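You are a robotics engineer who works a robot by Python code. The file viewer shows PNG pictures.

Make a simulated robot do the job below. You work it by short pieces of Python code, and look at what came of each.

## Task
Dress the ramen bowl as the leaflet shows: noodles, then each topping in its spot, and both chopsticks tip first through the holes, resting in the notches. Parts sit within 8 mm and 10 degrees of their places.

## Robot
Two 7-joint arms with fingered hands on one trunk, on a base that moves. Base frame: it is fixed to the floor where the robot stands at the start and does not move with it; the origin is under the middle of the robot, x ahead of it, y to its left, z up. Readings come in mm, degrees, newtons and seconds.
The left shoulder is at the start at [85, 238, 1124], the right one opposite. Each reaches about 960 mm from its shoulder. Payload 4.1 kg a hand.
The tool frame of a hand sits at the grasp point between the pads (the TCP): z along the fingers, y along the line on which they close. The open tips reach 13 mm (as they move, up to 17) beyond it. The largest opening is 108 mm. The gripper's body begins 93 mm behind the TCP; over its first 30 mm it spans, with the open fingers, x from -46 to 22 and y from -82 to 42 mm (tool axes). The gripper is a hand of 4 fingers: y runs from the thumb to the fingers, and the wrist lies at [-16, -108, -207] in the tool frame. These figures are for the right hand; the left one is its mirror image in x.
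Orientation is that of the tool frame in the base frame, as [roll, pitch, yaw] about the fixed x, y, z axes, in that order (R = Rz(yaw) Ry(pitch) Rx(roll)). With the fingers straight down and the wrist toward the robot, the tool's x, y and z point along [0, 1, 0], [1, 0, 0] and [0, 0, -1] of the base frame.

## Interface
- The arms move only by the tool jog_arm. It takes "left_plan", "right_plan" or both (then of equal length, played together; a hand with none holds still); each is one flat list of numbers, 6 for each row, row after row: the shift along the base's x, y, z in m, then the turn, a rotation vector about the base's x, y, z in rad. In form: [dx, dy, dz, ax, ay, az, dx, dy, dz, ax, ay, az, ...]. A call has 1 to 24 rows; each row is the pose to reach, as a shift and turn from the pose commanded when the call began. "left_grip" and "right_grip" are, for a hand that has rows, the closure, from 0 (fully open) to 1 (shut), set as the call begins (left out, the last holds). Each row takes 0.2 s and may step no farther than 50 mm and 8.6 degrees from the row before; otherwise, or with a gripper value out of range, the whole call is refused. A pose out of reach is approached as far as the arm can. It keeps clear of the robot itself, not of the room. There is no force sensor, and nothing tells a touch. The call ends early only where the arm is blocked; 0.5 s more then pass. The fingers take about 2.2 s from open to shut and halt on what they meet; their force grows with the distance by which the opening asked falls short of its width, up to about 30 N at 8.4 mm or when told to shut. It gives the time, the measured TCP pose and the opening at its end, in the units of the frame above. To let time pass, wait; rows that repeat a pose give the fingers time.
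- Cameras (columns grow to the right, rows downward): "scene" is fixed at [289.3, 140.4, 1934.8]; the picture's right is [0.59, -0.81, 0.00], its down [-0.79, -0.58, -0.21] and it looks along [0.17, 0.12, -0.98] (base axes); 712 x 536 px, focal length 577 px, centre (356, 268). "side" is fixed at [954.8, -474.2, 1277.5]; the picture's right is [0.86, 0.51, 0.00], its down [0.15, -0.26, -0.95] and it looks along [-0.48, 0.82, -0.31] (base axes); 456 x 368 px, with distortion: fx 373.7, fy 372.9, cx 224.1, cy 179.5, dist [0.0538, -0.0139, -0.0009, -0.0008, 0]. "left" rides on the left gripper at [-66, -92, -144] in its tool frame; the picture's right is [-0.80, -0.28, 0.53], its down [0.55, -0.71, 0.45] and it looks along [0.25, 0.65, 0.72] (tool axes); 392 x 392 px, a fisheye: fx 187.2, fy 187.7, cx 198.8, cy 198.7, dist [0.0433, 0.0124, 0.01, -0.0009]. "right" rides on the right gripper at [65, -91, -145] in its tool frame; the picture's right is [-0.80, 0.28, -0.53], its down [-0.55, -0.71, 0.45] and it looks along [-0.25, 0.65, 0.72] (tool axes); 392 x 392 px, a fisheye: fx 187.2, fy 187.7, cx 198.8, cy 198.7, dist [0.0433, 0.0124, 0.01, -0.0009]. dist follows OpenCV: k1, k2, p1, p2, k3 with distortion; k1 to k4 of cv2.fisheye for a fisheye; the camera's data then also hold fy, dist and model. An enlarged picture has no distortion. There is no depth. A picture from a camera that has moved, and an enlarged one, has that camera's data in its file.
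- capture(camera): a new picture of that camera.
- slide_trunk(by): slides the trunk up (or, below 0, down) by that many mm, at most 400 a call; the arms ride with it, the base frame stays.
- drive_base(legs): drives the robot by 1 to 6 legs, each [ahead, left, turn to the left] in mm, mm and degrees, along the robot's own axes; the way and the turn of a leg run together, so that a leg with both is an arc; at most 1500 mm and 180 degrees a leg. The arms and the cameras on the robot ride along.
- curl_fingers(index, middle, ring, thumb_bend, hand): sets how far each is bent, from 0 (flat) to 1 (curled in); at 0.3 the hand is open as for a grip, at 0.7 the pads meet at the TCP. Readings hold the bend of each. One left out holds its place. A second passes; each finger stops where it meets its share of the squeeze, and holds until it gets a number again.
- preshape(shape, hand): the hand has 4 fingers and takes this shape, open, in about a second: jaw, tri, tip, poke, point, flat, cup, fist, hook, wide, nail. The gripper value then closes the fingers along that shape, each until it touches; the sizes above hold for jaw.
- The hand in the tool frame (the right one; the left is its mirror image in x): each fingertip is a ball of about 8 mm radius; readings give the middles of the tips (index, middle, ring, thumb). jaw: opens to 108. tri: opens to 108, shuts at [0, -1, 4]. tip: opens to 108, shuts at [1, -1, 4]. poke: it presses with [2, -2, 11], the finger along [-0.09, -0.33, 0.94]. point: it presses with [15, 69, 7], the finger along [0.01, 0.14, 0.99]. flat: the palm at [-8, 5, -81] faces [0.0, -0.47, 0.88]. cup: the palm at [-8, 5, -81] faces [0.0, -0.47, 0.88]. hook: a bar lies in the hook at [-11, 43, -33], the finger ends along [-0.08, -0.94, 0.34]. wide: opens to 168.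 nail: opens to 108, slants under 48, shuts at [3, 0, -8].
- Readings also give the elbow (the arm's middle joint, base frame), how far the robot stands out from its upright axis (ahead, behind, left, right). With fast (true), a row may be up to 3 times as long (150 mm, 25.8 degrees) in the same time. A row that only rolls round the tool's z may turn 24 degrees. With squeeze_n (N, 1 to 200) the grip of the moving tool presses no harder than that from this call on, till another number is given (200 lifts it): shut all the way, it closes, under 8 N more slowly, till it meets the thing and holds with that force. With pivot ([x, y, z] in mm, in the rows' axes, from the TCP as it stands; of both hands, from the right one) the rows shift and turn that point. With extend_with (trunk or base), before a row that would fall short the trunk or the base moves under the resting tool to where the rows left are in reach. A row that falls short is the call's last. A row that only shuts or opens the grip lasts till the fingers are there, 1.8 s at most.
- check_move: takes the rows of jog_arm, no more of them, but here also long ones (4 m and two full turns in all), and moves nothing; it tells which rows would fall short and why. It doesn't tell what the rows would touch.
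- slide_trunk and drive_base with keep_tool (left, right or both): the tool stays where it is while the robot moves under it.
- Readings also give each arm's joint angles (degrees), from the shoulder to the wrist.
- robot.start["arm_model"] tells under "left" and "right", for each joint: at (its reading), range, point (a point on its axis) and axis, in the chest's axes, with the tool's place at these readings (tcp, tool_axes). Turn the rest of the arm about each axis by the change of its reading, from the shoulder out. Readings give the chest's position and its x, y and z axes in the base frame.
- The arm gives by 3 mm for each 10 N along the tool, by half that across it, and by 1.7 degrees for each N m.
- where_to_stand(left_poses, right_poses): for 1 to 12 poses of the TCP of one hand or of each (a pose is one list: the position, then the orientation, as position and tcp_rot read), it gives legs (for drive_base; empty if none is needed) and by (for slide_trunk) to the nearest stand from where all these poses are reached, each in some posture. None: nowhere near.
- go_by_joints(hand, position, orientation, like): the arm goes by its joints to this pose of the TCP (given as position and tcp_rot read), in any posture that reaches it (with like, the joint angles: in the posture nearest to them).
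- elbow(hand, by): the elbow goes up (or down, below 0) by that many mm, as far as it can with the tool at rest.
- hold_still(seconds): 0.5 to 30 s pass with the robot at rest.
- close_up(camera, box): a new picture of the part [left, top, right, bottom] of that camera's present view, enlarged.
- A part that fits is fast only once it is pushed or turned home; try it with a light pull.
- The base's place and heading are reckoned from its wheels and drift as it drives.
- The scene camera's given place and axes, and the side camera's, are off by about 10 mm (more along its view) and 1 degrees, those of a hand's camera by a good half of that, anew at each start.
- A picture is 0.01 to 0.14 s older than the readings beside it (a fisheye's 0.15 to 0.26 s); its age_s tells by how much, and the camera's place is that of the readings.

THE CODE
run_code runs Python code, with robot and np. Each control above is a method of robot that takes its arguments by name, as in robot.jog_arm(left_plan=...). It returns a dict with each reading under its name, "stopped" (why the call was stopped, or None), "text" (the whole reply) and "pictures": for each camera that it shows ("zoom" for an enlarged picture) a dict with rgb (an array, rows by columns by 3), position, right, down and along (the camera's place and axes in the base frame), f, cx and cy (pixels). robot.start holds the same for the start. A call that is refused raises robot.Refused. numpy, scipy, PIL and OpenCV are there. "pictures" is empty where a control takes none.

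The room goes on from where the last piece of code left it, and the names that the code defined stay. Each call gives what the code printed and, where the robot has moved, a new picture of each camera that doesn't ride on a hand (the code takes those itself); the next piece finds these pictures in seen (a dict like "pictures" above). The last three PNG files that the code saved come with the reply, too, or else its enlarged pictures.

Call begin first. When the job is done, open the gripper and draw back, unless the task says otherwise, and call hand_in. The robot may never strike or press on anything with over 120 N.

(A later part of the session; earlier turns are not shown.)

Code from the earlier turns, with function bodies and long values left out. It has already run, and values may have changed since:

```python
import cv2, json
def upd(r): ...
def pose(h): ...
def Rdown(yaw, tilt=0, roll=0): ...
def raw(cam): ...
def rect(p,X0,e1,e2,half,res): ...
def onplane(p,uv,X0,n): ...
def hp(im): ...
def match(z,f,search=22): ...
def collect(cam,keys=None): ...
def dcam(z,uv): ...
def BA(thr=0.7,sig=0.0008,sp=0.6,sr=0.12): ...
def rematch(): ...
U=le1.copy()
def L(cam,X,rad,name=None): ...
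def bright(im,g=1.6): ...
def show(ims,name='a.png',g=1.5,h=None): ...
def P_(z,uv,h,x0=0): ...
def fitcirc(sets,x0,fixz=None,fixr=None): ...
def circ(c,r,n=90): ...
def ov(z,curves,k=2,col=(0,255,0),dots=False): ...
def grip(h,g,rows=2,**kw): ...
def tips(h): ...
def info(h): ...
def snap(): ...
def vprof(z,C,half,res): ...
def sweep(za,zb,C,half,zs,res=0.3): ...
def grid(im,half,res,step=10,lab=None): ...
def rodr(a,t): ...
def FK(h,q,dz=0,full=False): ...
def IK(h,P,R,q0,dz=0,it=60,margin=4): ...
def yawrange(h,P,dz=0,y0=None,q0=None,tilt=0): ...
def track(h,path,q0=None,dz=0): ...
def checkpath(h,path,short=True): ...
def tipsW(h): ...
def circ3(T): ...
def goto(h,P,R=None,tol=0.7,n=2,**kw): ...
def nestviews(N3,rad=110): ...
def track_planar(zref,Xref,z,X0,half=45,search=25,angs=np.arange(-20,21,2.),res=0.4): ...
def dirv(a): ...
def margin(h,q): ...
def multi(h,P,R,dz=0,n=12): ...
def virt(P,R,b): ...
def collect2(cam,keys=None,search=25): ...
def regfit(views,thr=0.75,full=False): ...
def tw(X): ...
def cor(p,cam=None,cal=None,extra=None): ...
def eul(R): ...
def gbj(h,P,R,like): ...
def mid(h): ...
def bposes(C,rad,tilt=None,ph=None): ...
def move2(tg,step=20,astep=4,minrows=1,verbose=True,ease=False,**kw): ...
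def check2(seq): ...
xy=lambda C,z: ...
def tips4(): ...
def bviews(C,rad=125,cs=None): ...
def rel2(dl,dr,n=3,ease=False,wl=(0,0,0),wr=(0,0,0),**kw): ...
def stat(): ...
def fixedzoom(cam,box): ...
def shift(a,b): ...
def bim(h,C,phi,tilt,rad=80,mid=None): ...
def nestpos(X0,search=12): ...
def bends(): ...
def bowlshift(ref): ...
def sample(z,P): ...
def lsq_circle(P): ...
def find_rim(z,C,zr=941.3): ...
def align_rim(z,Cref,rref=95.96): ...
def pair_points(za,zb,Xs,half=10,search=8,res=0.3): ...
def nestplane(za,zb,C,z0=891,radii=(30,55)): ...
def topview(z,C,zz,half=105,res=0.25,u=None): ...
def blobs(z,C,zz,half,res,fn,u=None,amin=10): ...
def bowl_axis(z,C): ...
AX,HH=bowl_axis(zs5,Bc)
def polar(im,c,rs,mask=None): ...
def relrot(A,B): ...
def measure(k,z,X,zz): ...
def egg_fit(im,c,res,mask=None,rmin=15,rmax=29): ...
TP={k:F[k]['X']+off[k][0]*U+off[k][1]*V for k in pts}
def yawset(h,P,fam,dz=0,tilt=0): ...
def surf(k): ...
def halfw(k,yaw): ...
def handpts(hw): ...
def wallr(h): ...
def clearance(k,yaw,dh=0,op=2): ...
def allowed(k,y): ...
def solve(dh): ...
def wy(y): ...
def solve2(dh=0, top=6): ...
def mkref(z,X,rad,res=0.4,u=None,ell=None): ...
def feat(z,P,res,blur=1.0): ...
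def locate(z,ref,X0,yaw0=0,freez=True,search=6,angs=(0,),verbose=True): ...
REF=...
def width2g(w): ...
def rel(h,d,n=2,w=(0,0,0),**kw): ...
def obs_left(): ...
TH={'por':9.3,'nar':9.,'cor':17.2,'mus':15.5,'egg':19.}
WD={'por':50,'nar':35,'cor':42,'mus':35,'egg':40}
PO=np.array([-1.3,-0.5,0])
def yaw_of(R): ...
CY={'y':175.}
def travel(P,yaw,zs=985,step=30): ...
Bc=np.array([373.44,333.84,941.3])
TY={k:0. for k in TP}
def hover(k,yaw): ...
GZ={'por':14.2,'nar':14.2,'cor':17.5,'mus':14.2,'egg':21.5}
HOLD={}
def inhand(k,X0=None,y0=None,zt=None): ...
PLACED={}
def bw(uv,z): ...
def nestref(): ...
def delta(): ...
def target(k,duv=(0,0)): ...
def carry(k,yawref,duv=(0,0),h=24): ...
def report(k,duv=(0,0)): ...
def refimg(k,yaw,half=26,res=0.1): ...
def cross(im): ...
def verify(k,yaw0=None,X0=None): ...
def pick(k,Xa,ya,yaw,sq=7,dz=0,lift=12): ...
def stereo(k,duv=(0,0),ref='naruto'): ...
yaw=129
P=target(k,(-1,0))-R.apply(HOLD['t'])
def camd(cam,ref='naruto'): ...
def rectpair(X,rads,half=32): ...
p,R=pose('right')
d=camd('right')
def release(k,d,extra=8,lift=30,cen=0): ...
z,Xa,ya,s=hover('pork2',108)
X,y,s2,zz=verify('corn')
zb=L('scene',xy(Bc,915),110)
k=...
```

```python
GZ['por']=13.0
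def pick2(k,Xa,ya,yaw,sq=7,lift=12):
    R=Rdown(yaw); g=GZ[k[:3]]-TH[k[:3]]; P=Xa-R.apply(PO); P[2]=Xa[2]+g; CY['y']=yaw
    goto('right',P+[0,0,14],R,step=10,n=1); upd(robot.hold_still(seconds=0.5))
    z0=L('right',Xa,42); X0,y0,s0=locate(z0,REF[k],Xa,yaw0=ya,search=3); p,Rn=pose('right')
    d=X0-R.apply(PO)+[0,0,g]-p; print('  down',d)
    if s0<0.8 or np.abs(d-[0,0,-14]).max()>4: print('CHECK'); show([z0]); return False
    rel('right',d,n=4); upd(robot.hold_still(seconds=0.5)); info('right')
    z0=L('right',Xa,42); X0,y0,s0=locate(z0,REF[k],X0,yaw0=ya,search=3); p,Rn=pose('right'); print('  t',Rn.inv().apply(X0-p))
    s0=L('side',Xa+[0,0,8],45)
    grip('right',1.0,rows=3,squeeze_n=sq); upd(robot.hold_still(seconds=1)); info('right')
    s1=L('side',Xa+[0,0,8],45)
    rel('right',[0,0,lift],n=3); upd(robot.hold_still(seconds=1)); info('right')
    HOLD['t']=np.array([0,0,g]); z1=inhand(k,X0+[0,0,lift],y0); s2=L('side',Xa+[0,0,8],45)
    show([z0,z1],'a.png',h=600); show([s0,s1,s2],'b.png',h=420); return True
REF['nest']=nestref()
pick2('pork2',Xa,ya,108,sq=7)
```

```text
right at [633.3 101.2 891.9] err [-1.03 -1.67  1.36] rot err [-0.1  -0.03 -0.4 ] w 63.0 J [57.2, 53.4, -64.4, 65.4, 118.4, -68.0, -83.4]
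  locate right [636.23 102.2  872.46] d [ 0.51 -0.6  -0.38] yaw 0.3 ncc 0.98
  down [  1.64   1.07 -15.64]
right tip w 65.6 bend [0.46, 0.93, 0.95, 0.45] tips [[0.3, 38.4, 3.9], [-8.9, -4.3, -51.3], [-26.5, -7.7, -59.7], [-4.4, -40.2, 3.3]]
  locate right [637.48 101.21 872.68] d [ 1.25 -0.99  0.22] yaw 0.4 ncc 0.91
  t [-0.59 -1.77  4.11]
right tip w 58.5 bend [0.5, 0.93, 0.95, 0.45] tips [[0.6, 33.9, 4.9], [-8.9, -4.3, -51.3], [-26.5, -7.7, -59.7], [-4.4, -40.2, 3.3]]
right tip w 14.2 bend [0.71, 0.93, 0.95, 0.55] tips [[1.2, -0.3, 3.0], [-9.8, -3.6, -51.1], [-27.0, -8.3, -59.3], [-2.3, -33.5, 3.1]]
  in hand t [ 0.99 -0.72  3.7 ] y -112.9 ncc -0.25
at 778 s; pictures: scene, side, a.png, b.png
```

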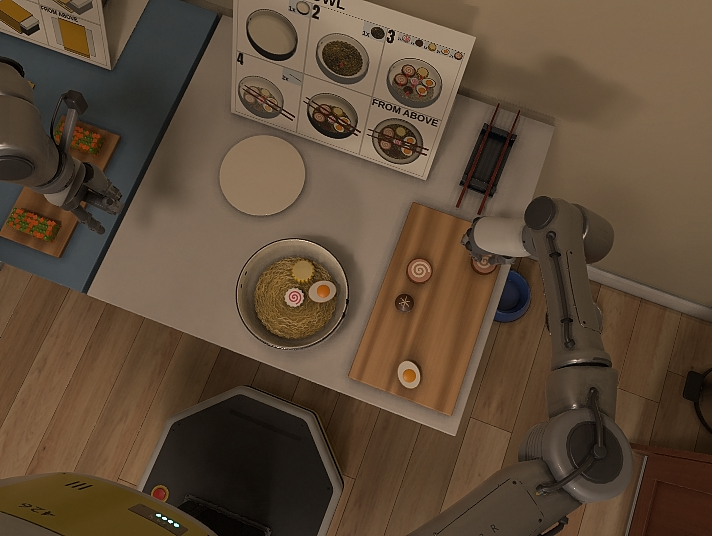

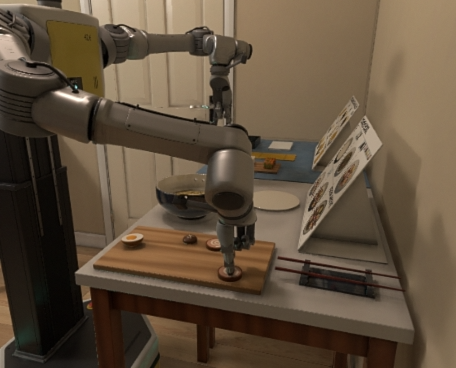

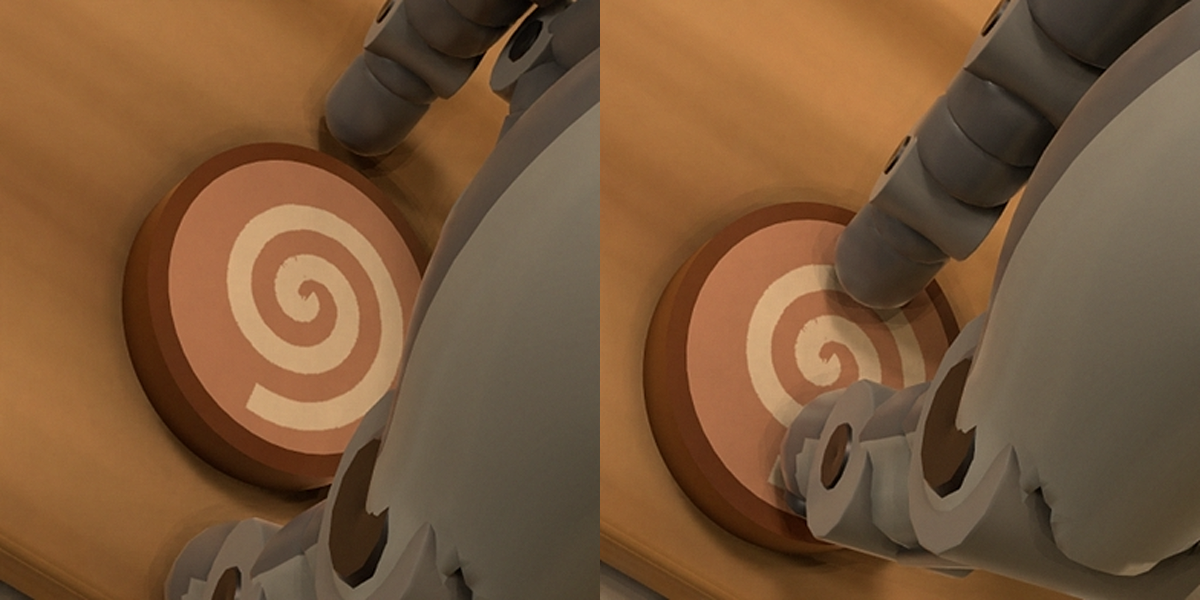

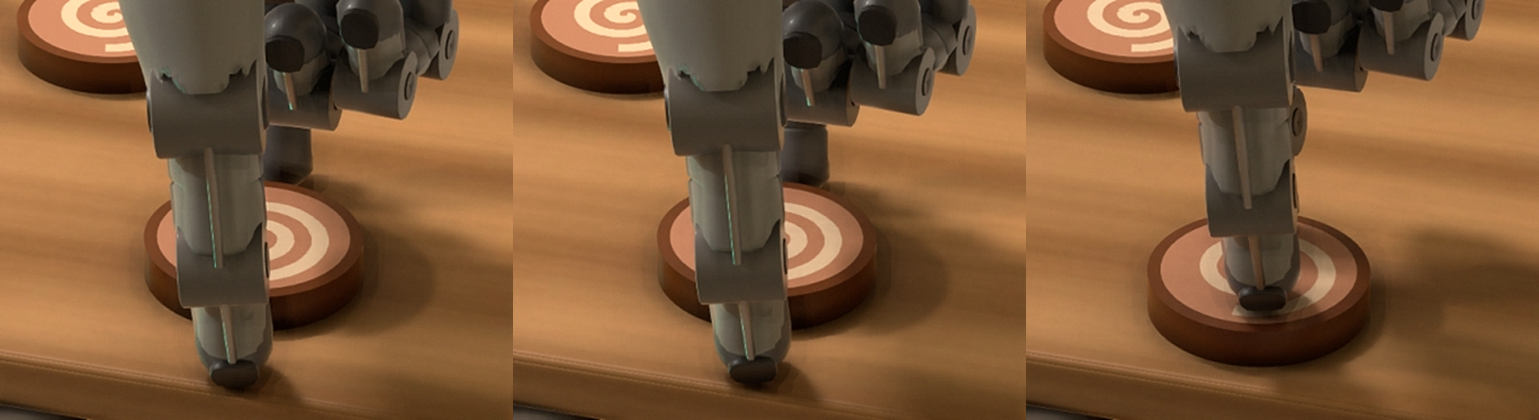

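```python
rel('right',[0,0,22],n=4); grip('right',width2g(66),rows=3,squeeze_n=200); upd(robot.hold_still(seconds=1)); info('right')
X0=Xa+Rdown(108).apply([0,-22,0])
z=L('right',X0,50); X,y,s=locate(z,REF['pork2'],X0,yaw0=0,search=12,angs=(-10,0,10))
zs=L('scene',X0,70); s1=L('side',X0,70)
show([z,zs,s1],'a.png',h=520); print(pose('right')[0])
```

```text
right tip w 67.3 bend [0.45, 0.93, 0.95, 0.45] tips [[0.3, 40.8, 3.4], [-8.6, -3.8, -50.9], [-26.6, -8.2, -59.8], [-4.5, -41.9, 3.4]]
  locate right [638.89  88.96 871.79] d [-3.63  7.09 -1.04] yaw 3.1 ncc 0.96
[635.8 102.2 907.3]
at 782 s; pictures: scene, side, a.png
```

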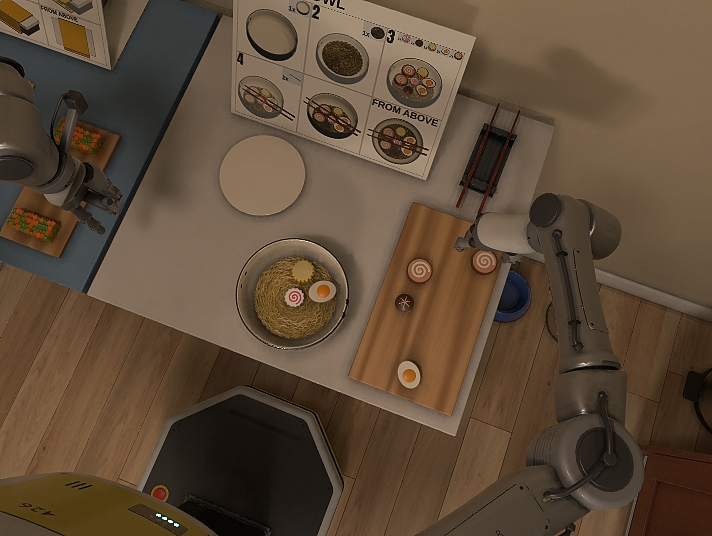

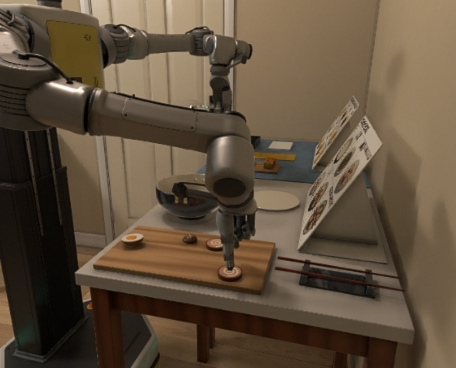

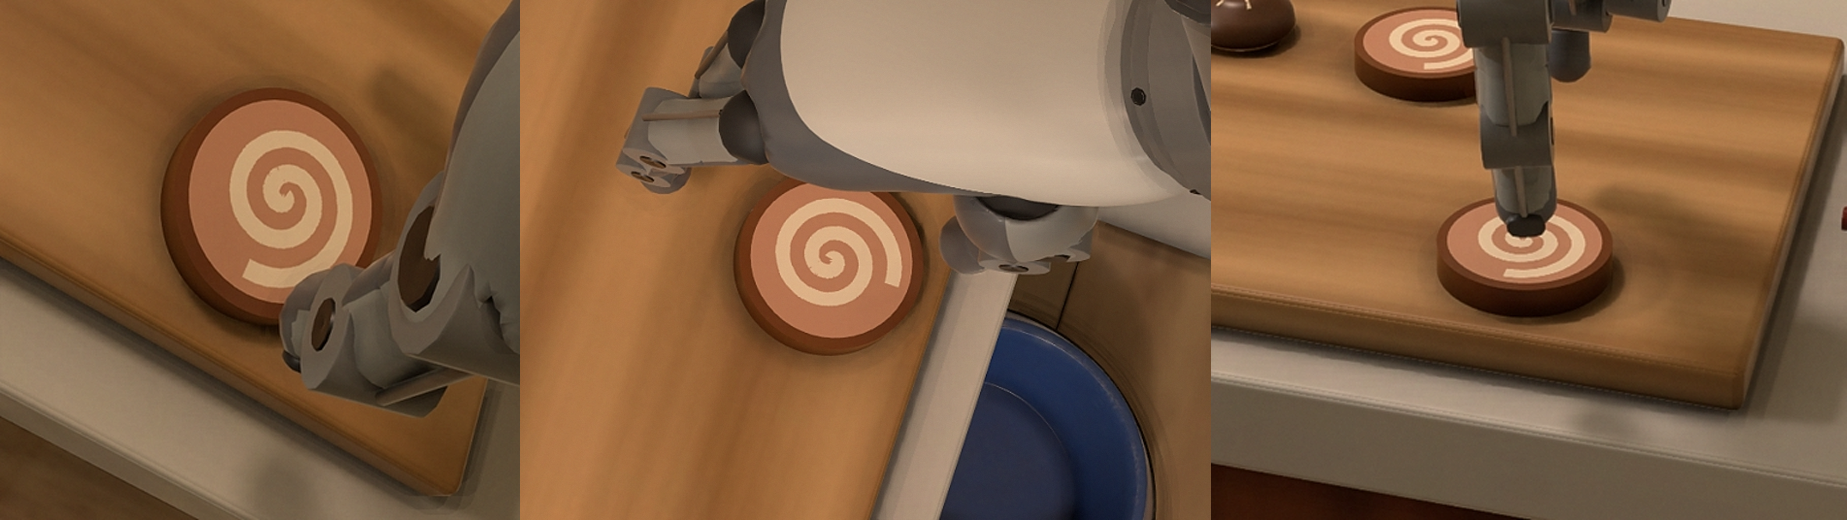

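```python
TP['pork2']=xy(X,872.5); TY['pork2']=y; GZ['por']=15.0
def pick3(k,Xa,ya,yaw,sq=6,op=10):
    R=Rdown(yaw); g=GZ[k[:3]]-TH[k[:3]]; P=Xa-R.apply(PO); P[2]=Xa[2]+g; CY['y']=yaw
    grip('right',width2g(WD[k[:3]]+op),rows=2,squeeze_n=200)
    goto('right',xy(P,max(pose('right')[0][2],P[2]+20)),R,step=10,n=0)
    goto('right',P+[0,0,14],R,step=10,n=0); upd(robot.hold_still(seconds=0.5))
    z0=L('right',Xa,42); X0,y0,s0=locate(z0,REF[k],Xa,yaw0=ya,search=3); p,Rn=pose('right')
    d=X0-R.apply(PO)+[0,0,g]-p; print('  down',d)
    if s0<0.8 or np.abs(d-[0,0,-14]).max()>4: print('CHECK'); show([z0]); return False
    rel('right',d,n=4); upd(robot.hold_still(seconds=0.5)); info('right')
    z0=L('right',Xa,42); X0,y0,s0=locate(z0,REF[k],X0,yaw0=ya,search=3); p,Rn=pose('right'); print('  t',Rn.inv().apply(X0-p))
    s0=L('side',Xa+[0,0,8],40)
    grip('right',width2g(WD[k[:3]]-10),rows=3,squeeze_n=sq); upd(robot.hold_still(seconds=1)); info('right')
    s1=L('side',Xa+[0,0,8],40); HOLD['t']=np.array([0,0,g]); z1=inhand(k,X0,y0)
    show([z0,z1],'a.png',h=600); show([s0,s1],'b.png',h=520); return True
def testlift(k,lift=10):
    rel('right',[0,0,lift],n=4); upd(robot.hold_still(seconds=1)); info('right')
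    z1=inhand(k); p,R=pose('right'); X=p+R.apply(HOLD['t']); s2=L('side',X,45); show([z1,s2],'a.png',h=600)
pick3('pork2',TP['pork2'],y,111)
```

```text
right at [637.4  89.4 909.6] err [-0.1   0.44  2.3 ] rot err [-0.22  0.02  0.  ] w 62.5 J [58.0, 53.9, -62.4, 64.2, 118.0, -72.9, -86.2]
right at [638.1  88.  891. ] err [ 0.6  -0.96 -1.2 ] rot err [-0.35  0.08  0.  ] w 62.5 J [57.6, 52.3, -63.5, 61.3, 118.4, -72.3, -88.4]
  locate right [640.49  90.35 872.16] d [ 1.6   1.39 -0.34] yaw 3.4 ncc 0.98
  down [  1.3    2.05 -13.24]
right tip w 62.5 bend [0.47, 0.93, 0.95, 0.45] tips [[-0.2, 37.3, 3.6], [-8.6, -3.8, -50.9], [-26.6, -8.2, -59.8], [-4.0, -37.9, 4.2]]
  locate right [638.44  89.87 871.44] d [-2.06 -0.47 -0.73] yaw 3.4 ncc 0.92
  t [ 0.63 -1.31  7.06]
right tip w 43.2 bend [0.54, 1.0, 1.0, 0.54] tips [[-0.4, 28.0, 4.3], [-8.8, -2.9, -62.8], [-26.3, -4.6, -70.7], [-2.9, -31.5, 3.0]]
  in hand t [ 3.11 -2.26  5.71] y -108.0 ncc 0.86
at 789 s; pictures: scene, side, a.png, b.png
```

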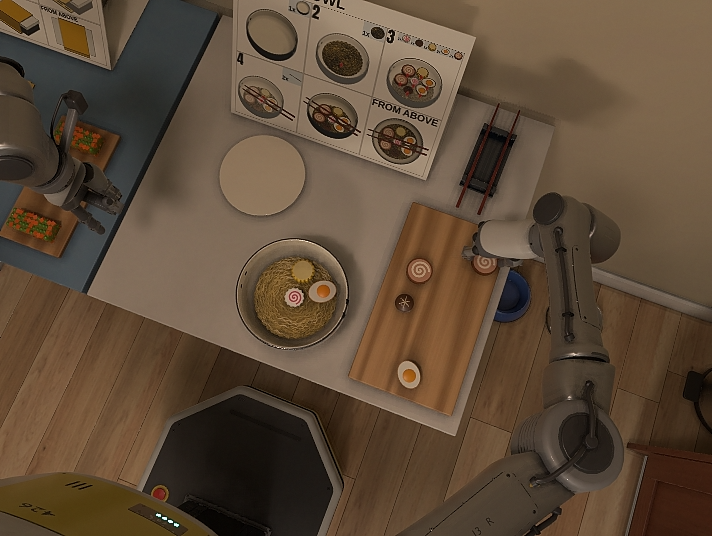

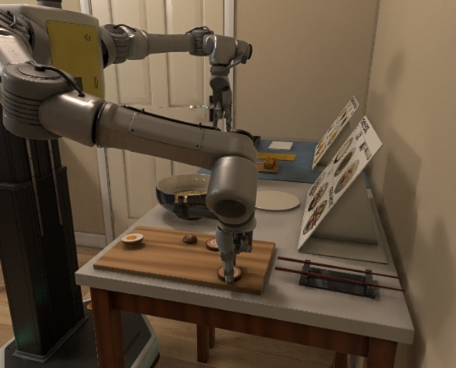

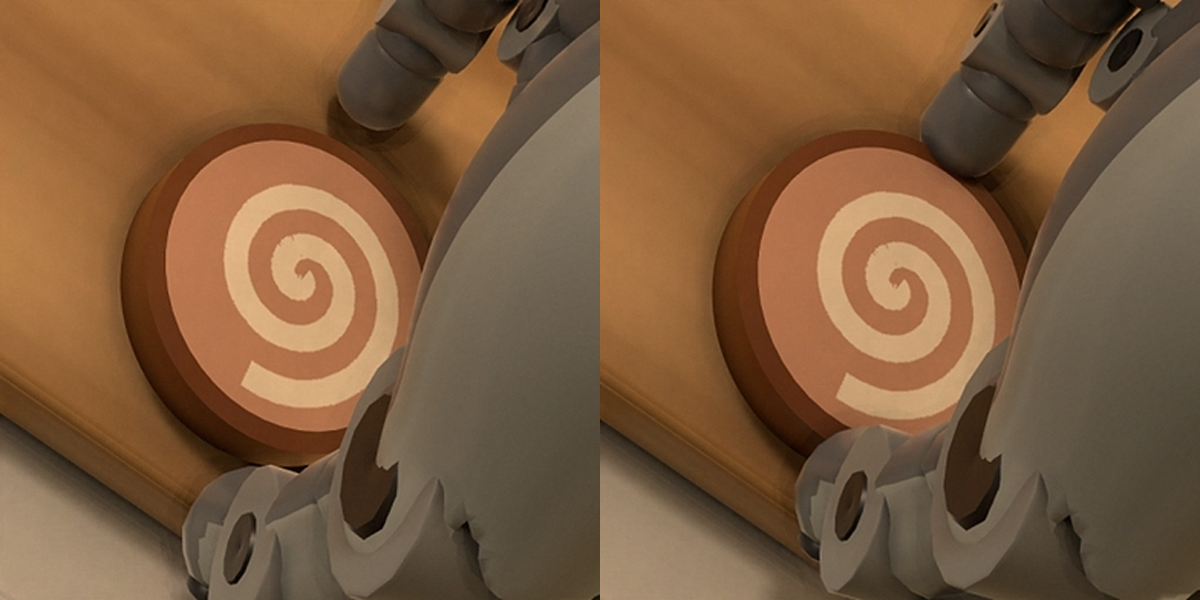

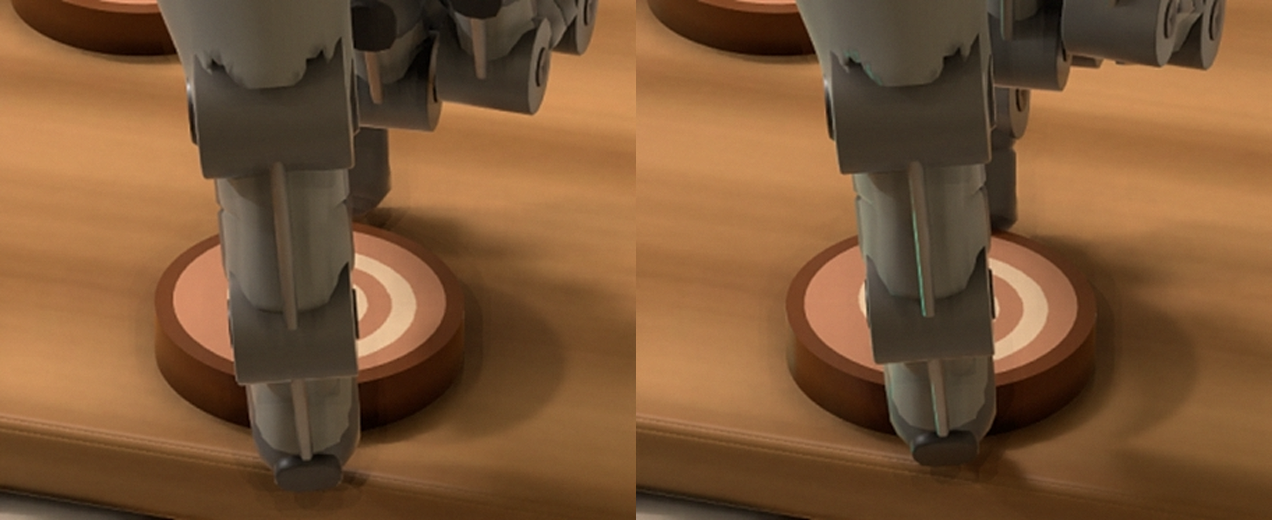

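```python
grip('right',width2g(57),rows=3); upd(robot.hold_still(seconds=0.5))
def tmeas(k,n=1):
    p,R=pose('right'); X0=p+R.apply(HOLD['t']); z0=L('right',X0,42); X0,y0,s0=locate(z0,REF[k],X0,yaw0=HOLD['y']+yaw_of(R),search=3,verbose=False); t=R.inv().apply(X0-p); print('  t',t,'ncc %.2f'%s0,'tcp',p); return t,z0
t,_=tmeas('pork2'); p,R=pose('right')
rel('right',R.apply(t-[-1.3,-1.0,5.0]),n=2); upd(robot.hold_still(seconds=0.5)); t,z0=tmeas('pork2'); info('right')
s0=L('side',TP['pork2']+[0,0,8],40)
grip('right',width2g(40),rows=3,squeeze_n=6); upd(robot.hold_still(seconds=1)); info('right')
t,z1=tmeas('pork2'); s1=L('side',TP['pork2']+[0,0,8],40)
show([z0,z1],'a.png',h=600); show([s0,s1],'b.png',h=520)
```

```text
t [ 2.83 -1.84  6.09] ncc 0.92 tcp [640.4  91.3 877.3]
  t [-3.53 -3.86  3.71] ncc 0.78 tcp [635.2  90.6 876.5]
right tip w 60.8 bend [0.48, 0.93, 0.95, 0.46] tips [[0.8, 36.2, 5.5], [-8.7, -3.3, -51.3], [-27.4, -8.1, -59.4], [-4.2, -37.3, 2.9]]
right tip w 46.7 bend [0.54, 1.0, 1.0, 0.53] tips [[-0.2, 29.1, 4.0], [-9.3, -3.4, -64.2], [-27.0, -5.5, -71.5], [-3.2, -31.5, 3.2]]
  t [-3.49 -2.88  3.64] ncc 0.74 tcp [635.3  90.6 876.3]
at 795 s; pictures: scene, side, a.png, b.png
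```

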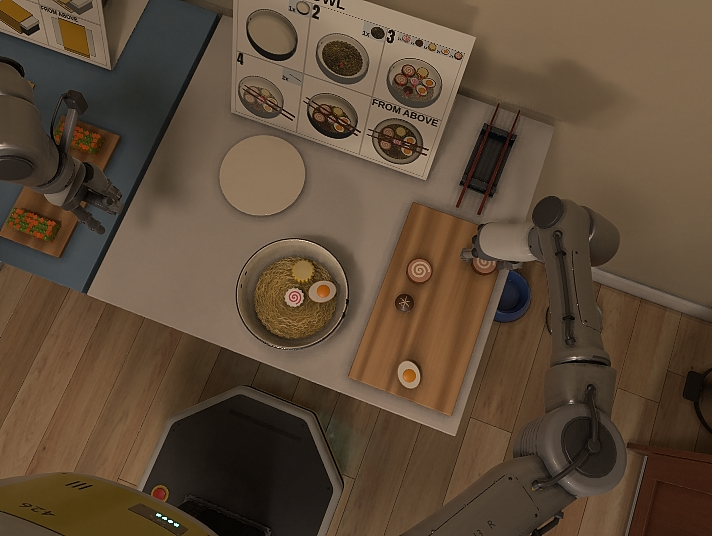

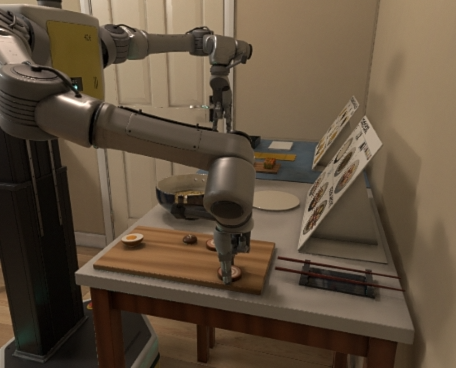

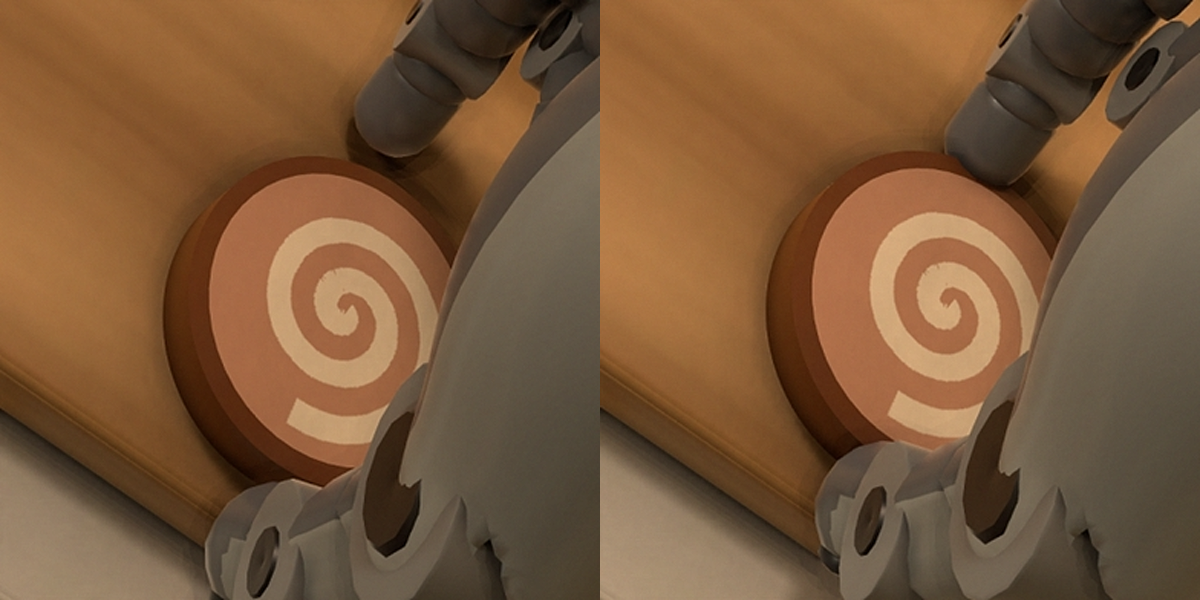

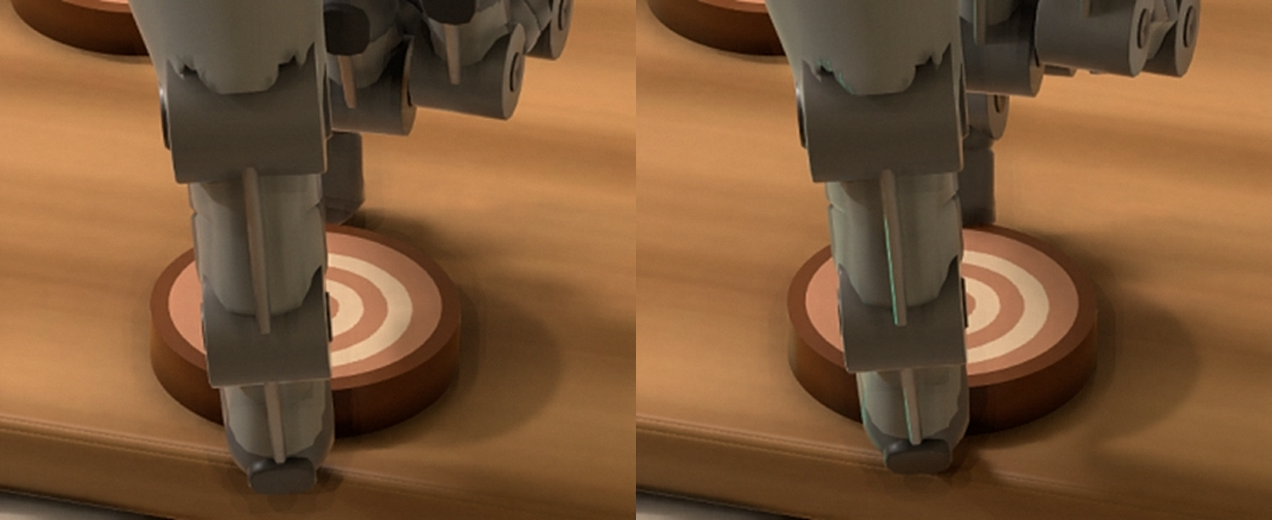

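```python
HOLD['t']=np.array([-2.3,-1.5,5.0]); testlift('pork2')
```

```text
right tip w 46.7 bend [0.54, 1.0, 1.0, 0.53] tips [[-0.2, 29.1, 4.0], [-9.3, -3.4, -64.2], [-27.0, -5.5, -71.5], [-3.2, -31.5, 3.2]]
  in hand t [-1.63 -2.78  4.98] y -108.0 ncc 0.74
at 797 s; pictures: scene, side, a.png
```

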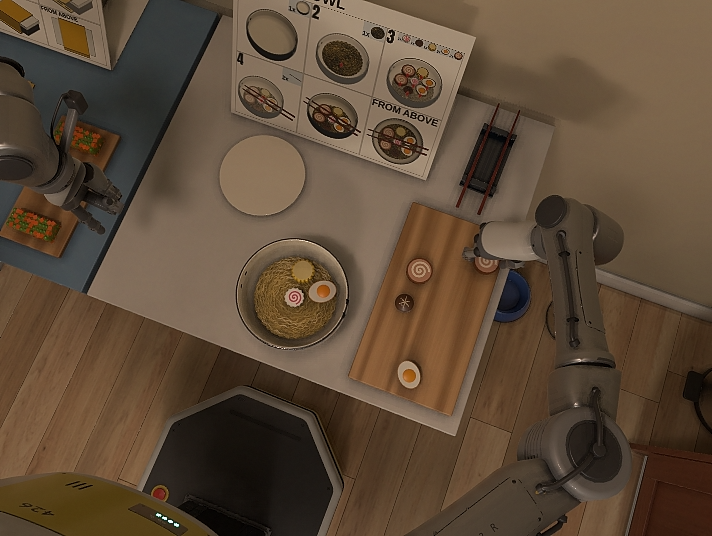

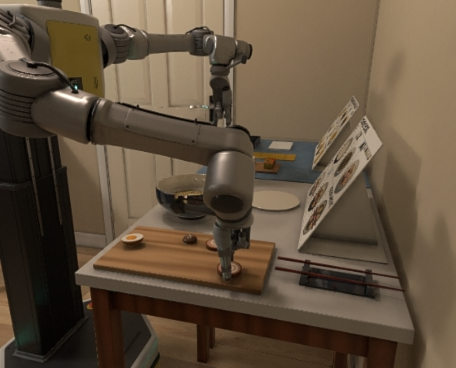

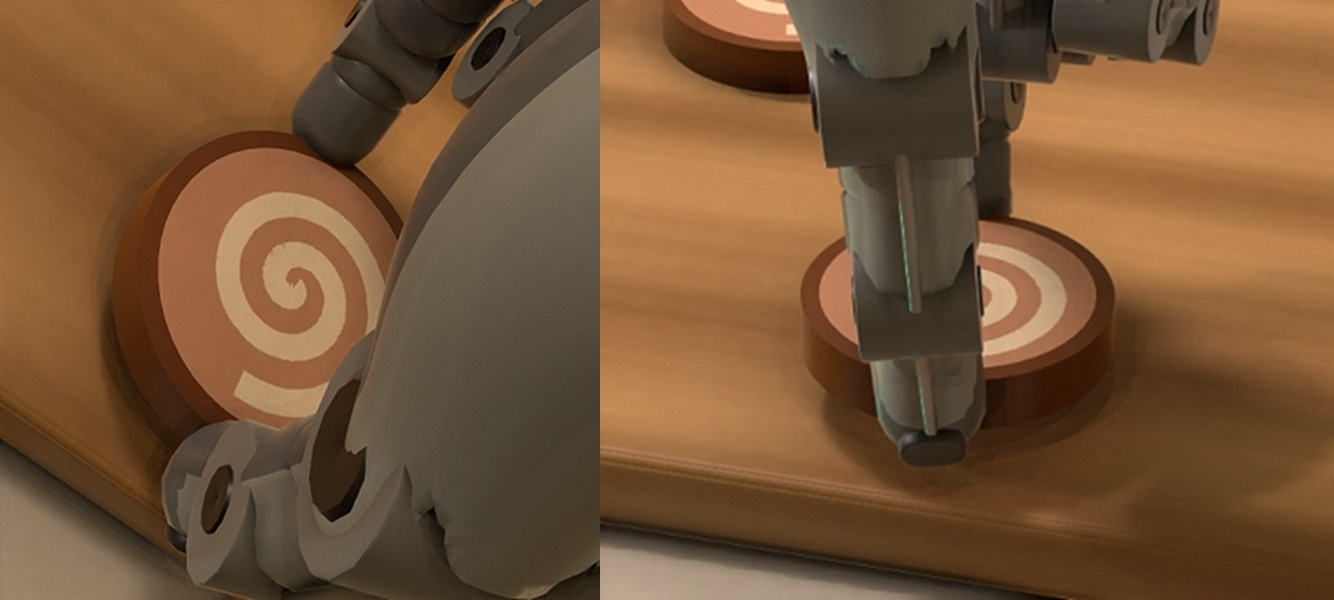

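```python
rel('right',-U*25+[0,0,6],n=4); upd(robot.hold_still(seconds=2)); info('right'); t0=HOLD['t'].copy(); inhand('pork2'); w=robot.hold_still(seconds=0.5)['right_width']
if np.linalg.norm(HOLD['t']-t0)<1.5 and w>43:
    e,ey=carry('pork2',184,h=24); info('right')
```

```text
right tip w 46.0 bend [0.54, 1.0, 1.0, 0.53] tips [[-0.2, 29.1, 4.0], [-9.3, -3.4, -64.2], [-27.0, -5.5, -71.5], [-3.2, -31.5, 3.2]]
  in hand t [-1.51 -2.88  4.97] y -107.4 ncc 0.72
yaw 183.48886947449557 bowl yaw 254.30897950734513
right at [379.  380.3 933. ] err [-2.49  0.75  1.83] rot err [-0.49 -0.13 -0.09] w 46.0 J [70.2, 27.4, -74.5, 93.4, 110.9, -86.9, -93.0]
  in hand t [-1.57 -3.12  4.96] y -109.2 ncc 0.44
  nest d [0.18 1.01 0.79] ncc 0.21
   naruto d [-0.06  1.24  1.2 ] ncc 0.99
   egg1 d [0.32 1.62 2.59] ncc 0.94
   corn d [-0.21  1.6   0.88] ncc 0.61
  to go [  2.32   0.16 -26.33] turn 1.9 tcp [379.1 380.6 933.2]
right tip w 46.0 bend [0.54, 1.0, 1.0, 0.53] tips [[-0.2, 29.1, 4.0], [-9.3, -3.4, -64.2], [-27.0, -5.5, -71.5], [-3.2, -31.5, 3.2]]
at 810 s; pictures: scene, side, a.png
```

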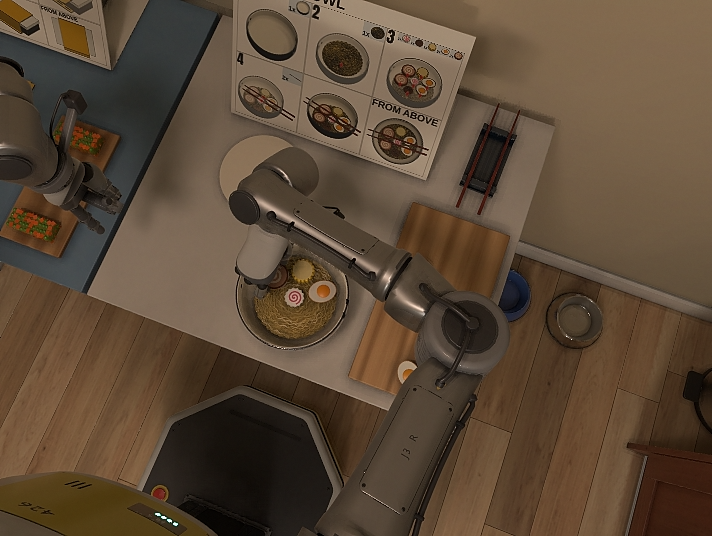

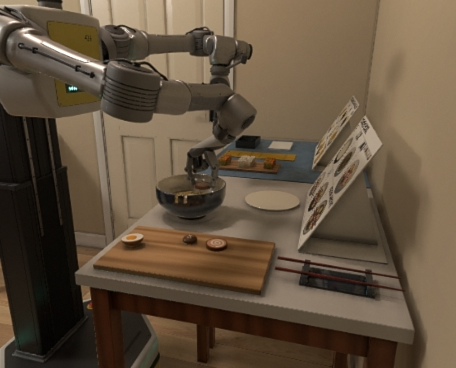

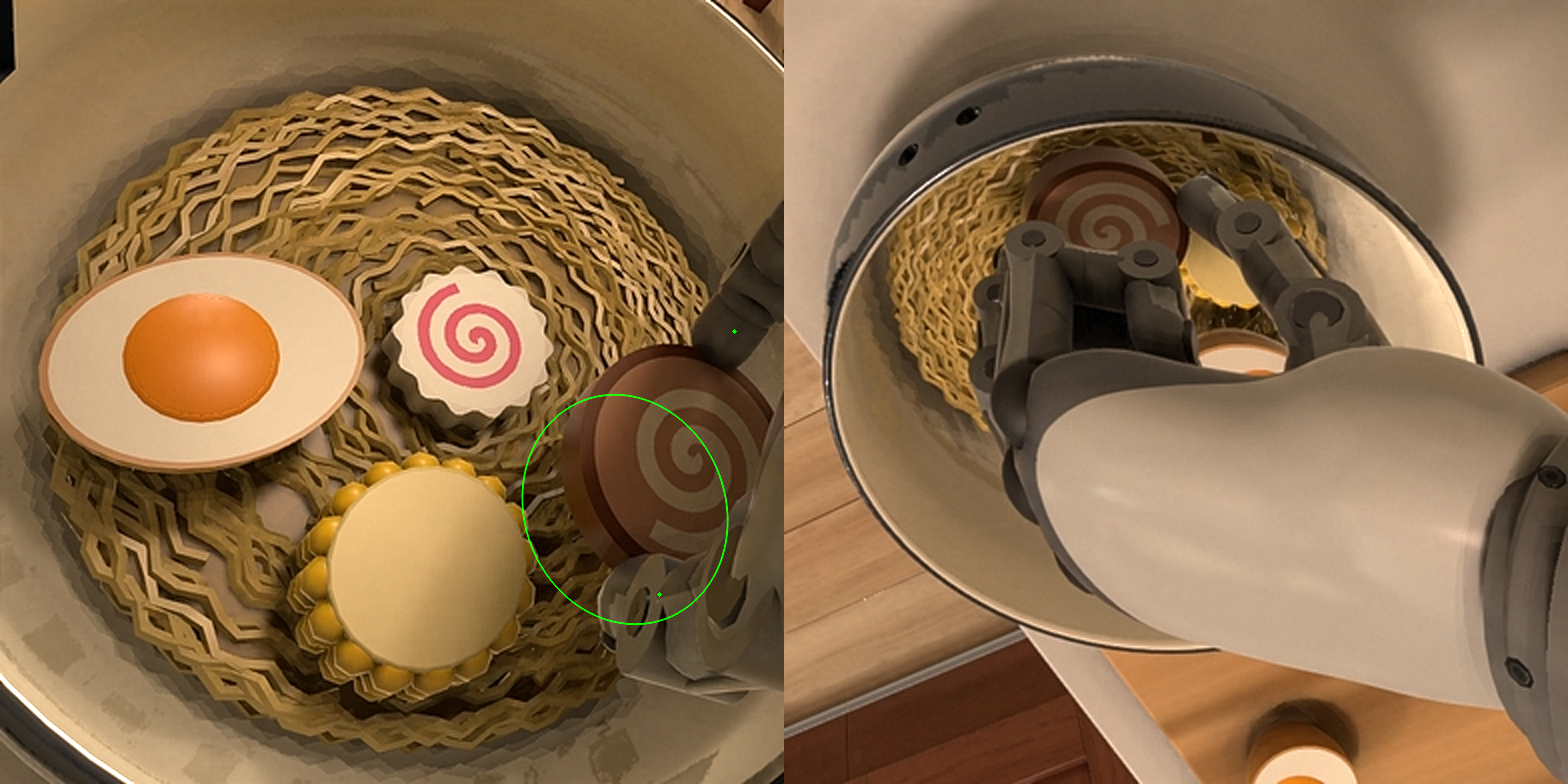

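```python
rel('right',[2.0,0.9,-9],n=3); upd(robot.hold_still(seconds=0.5))
e=stereo('pork2',(-1,0),ref='egg1'); p,R=pose('right'); d=camd('right'); X=p+R.apply(HOLD['t'])-d; print(X,'to go',target('pork2',(-1,0))-X); rectpair(X,[25],half=40)
```

```text
right ref d [1.86 1.13 2.97] ncc 0.93 | X [383.4  381.8  915.96] yaw err -0.8 ncc 0.45
   left ref d [0. 0. 0.] ncc 0.18 | X [384.73 385.42 918.93] yaw err -1.3 ncc 0.63
  stereo [384.07 382.3  915.53] miss [0.9, 0.9] to go [ -0.13  -0.12 -14.83] tcp [382.3 381.2 923.9]
   right ref d [1.49 0.64 1.82] ncc 0.99
[383.85 382.27 917.11] to go [  0.1   -0.09 -16.41]
   right ref d [1.49 0.64 1.82] ncc 0.99
   left ref d [ -1.67 -38.11 -51.96] ncc 0.24
at 812 s; pictures: scene, side, b.png, a.png
```

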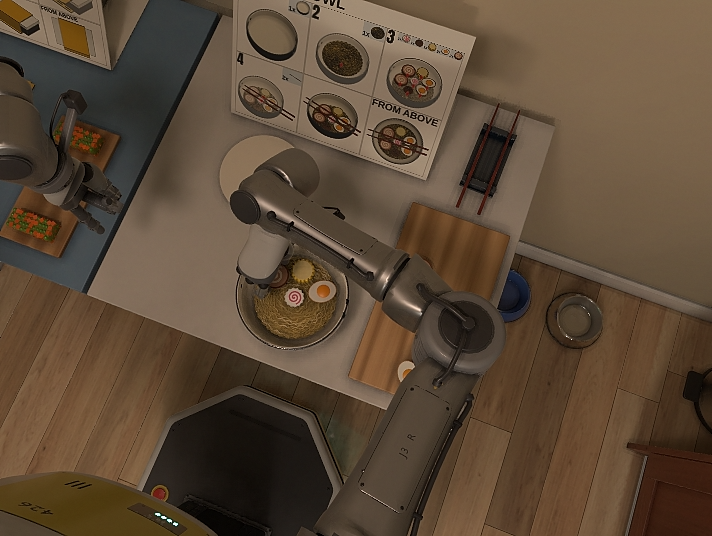

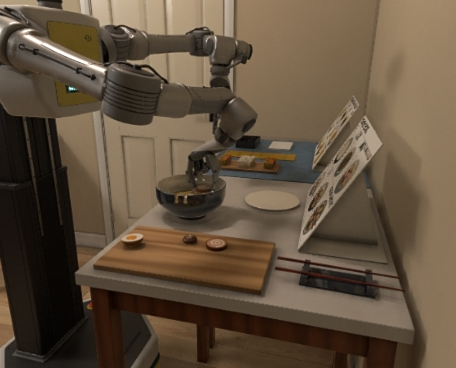

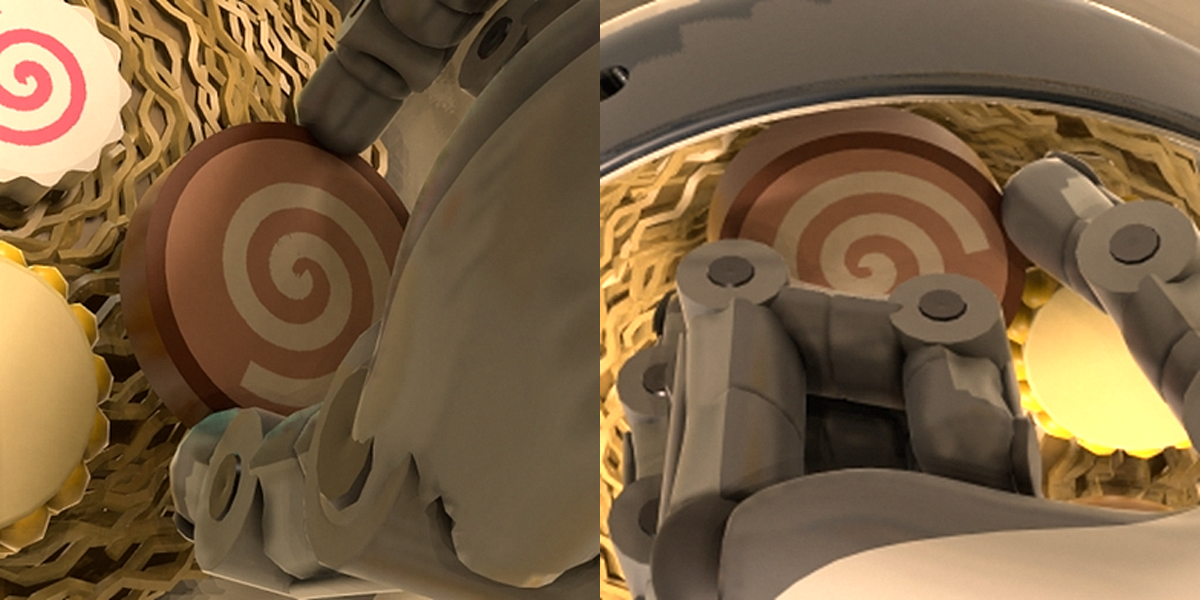

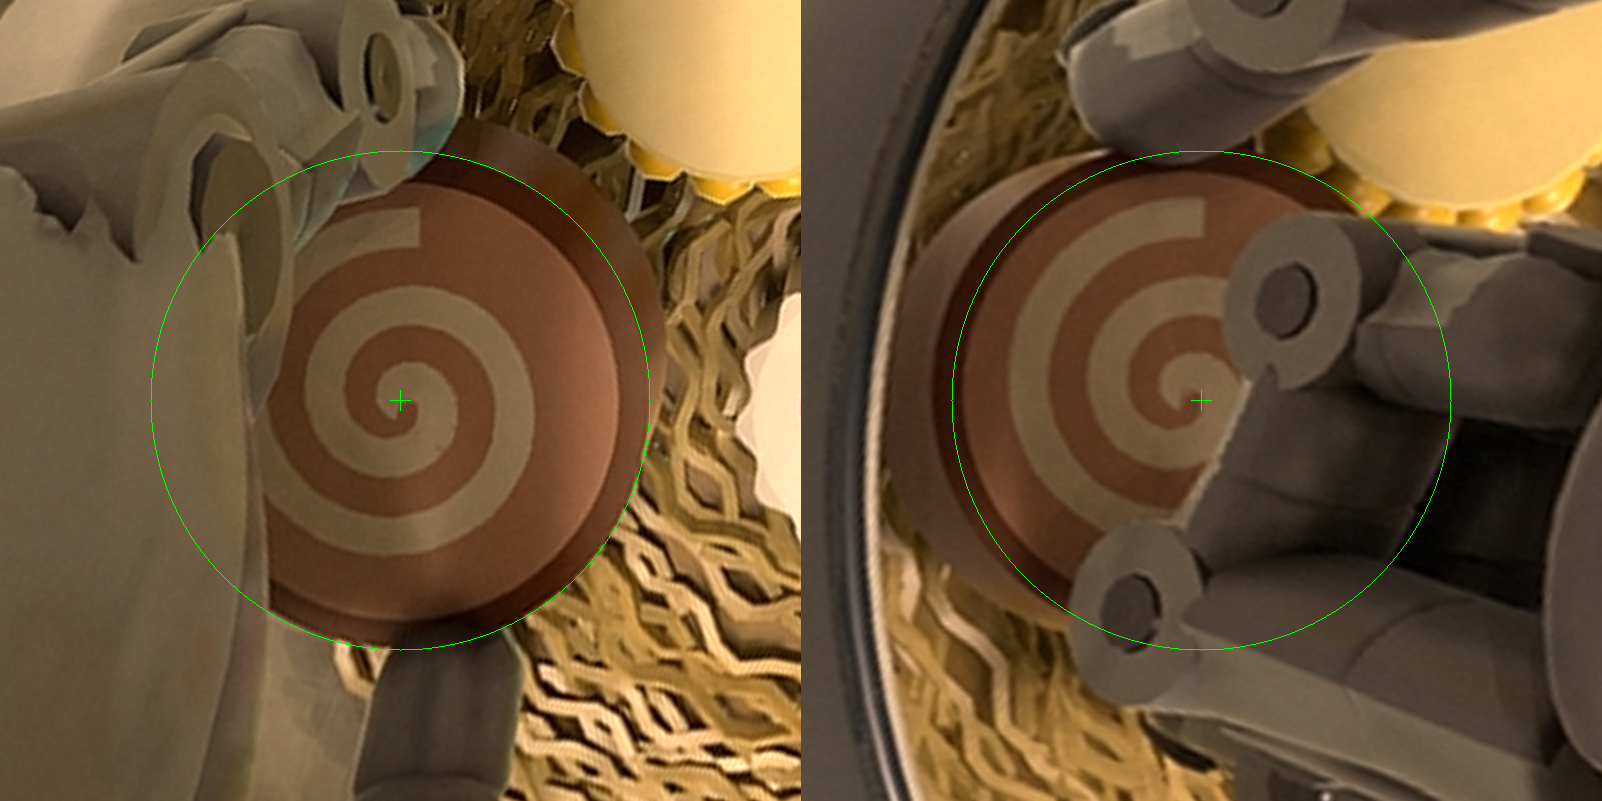

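```python
release('pork2',[0,0,-15.8],extra=6,lift=30,cen=-1.0)
```

```text
right tip w 46.0 bend [0.54, 1.0, 1.0, 0.53] tips [[-0.2, 29.1, 4.0], [-9.3, -3.4, -64.2], [-27.0, -5.5, -71.5], [-3.2, -31.5, 3.2]]
[382.5 380.7 906.8]
right tip w 57.9 bend [0.49, 0.93, 0.95, 0.47] tips [[0.3, 35.4, 3.7], [-8.3, -4.3, -51.1], [-26.0, -8.1, -59.8], [-2.4, -35.9, 3.2]]
at 819 s; pictures: scene, side, a.png, b.png
```

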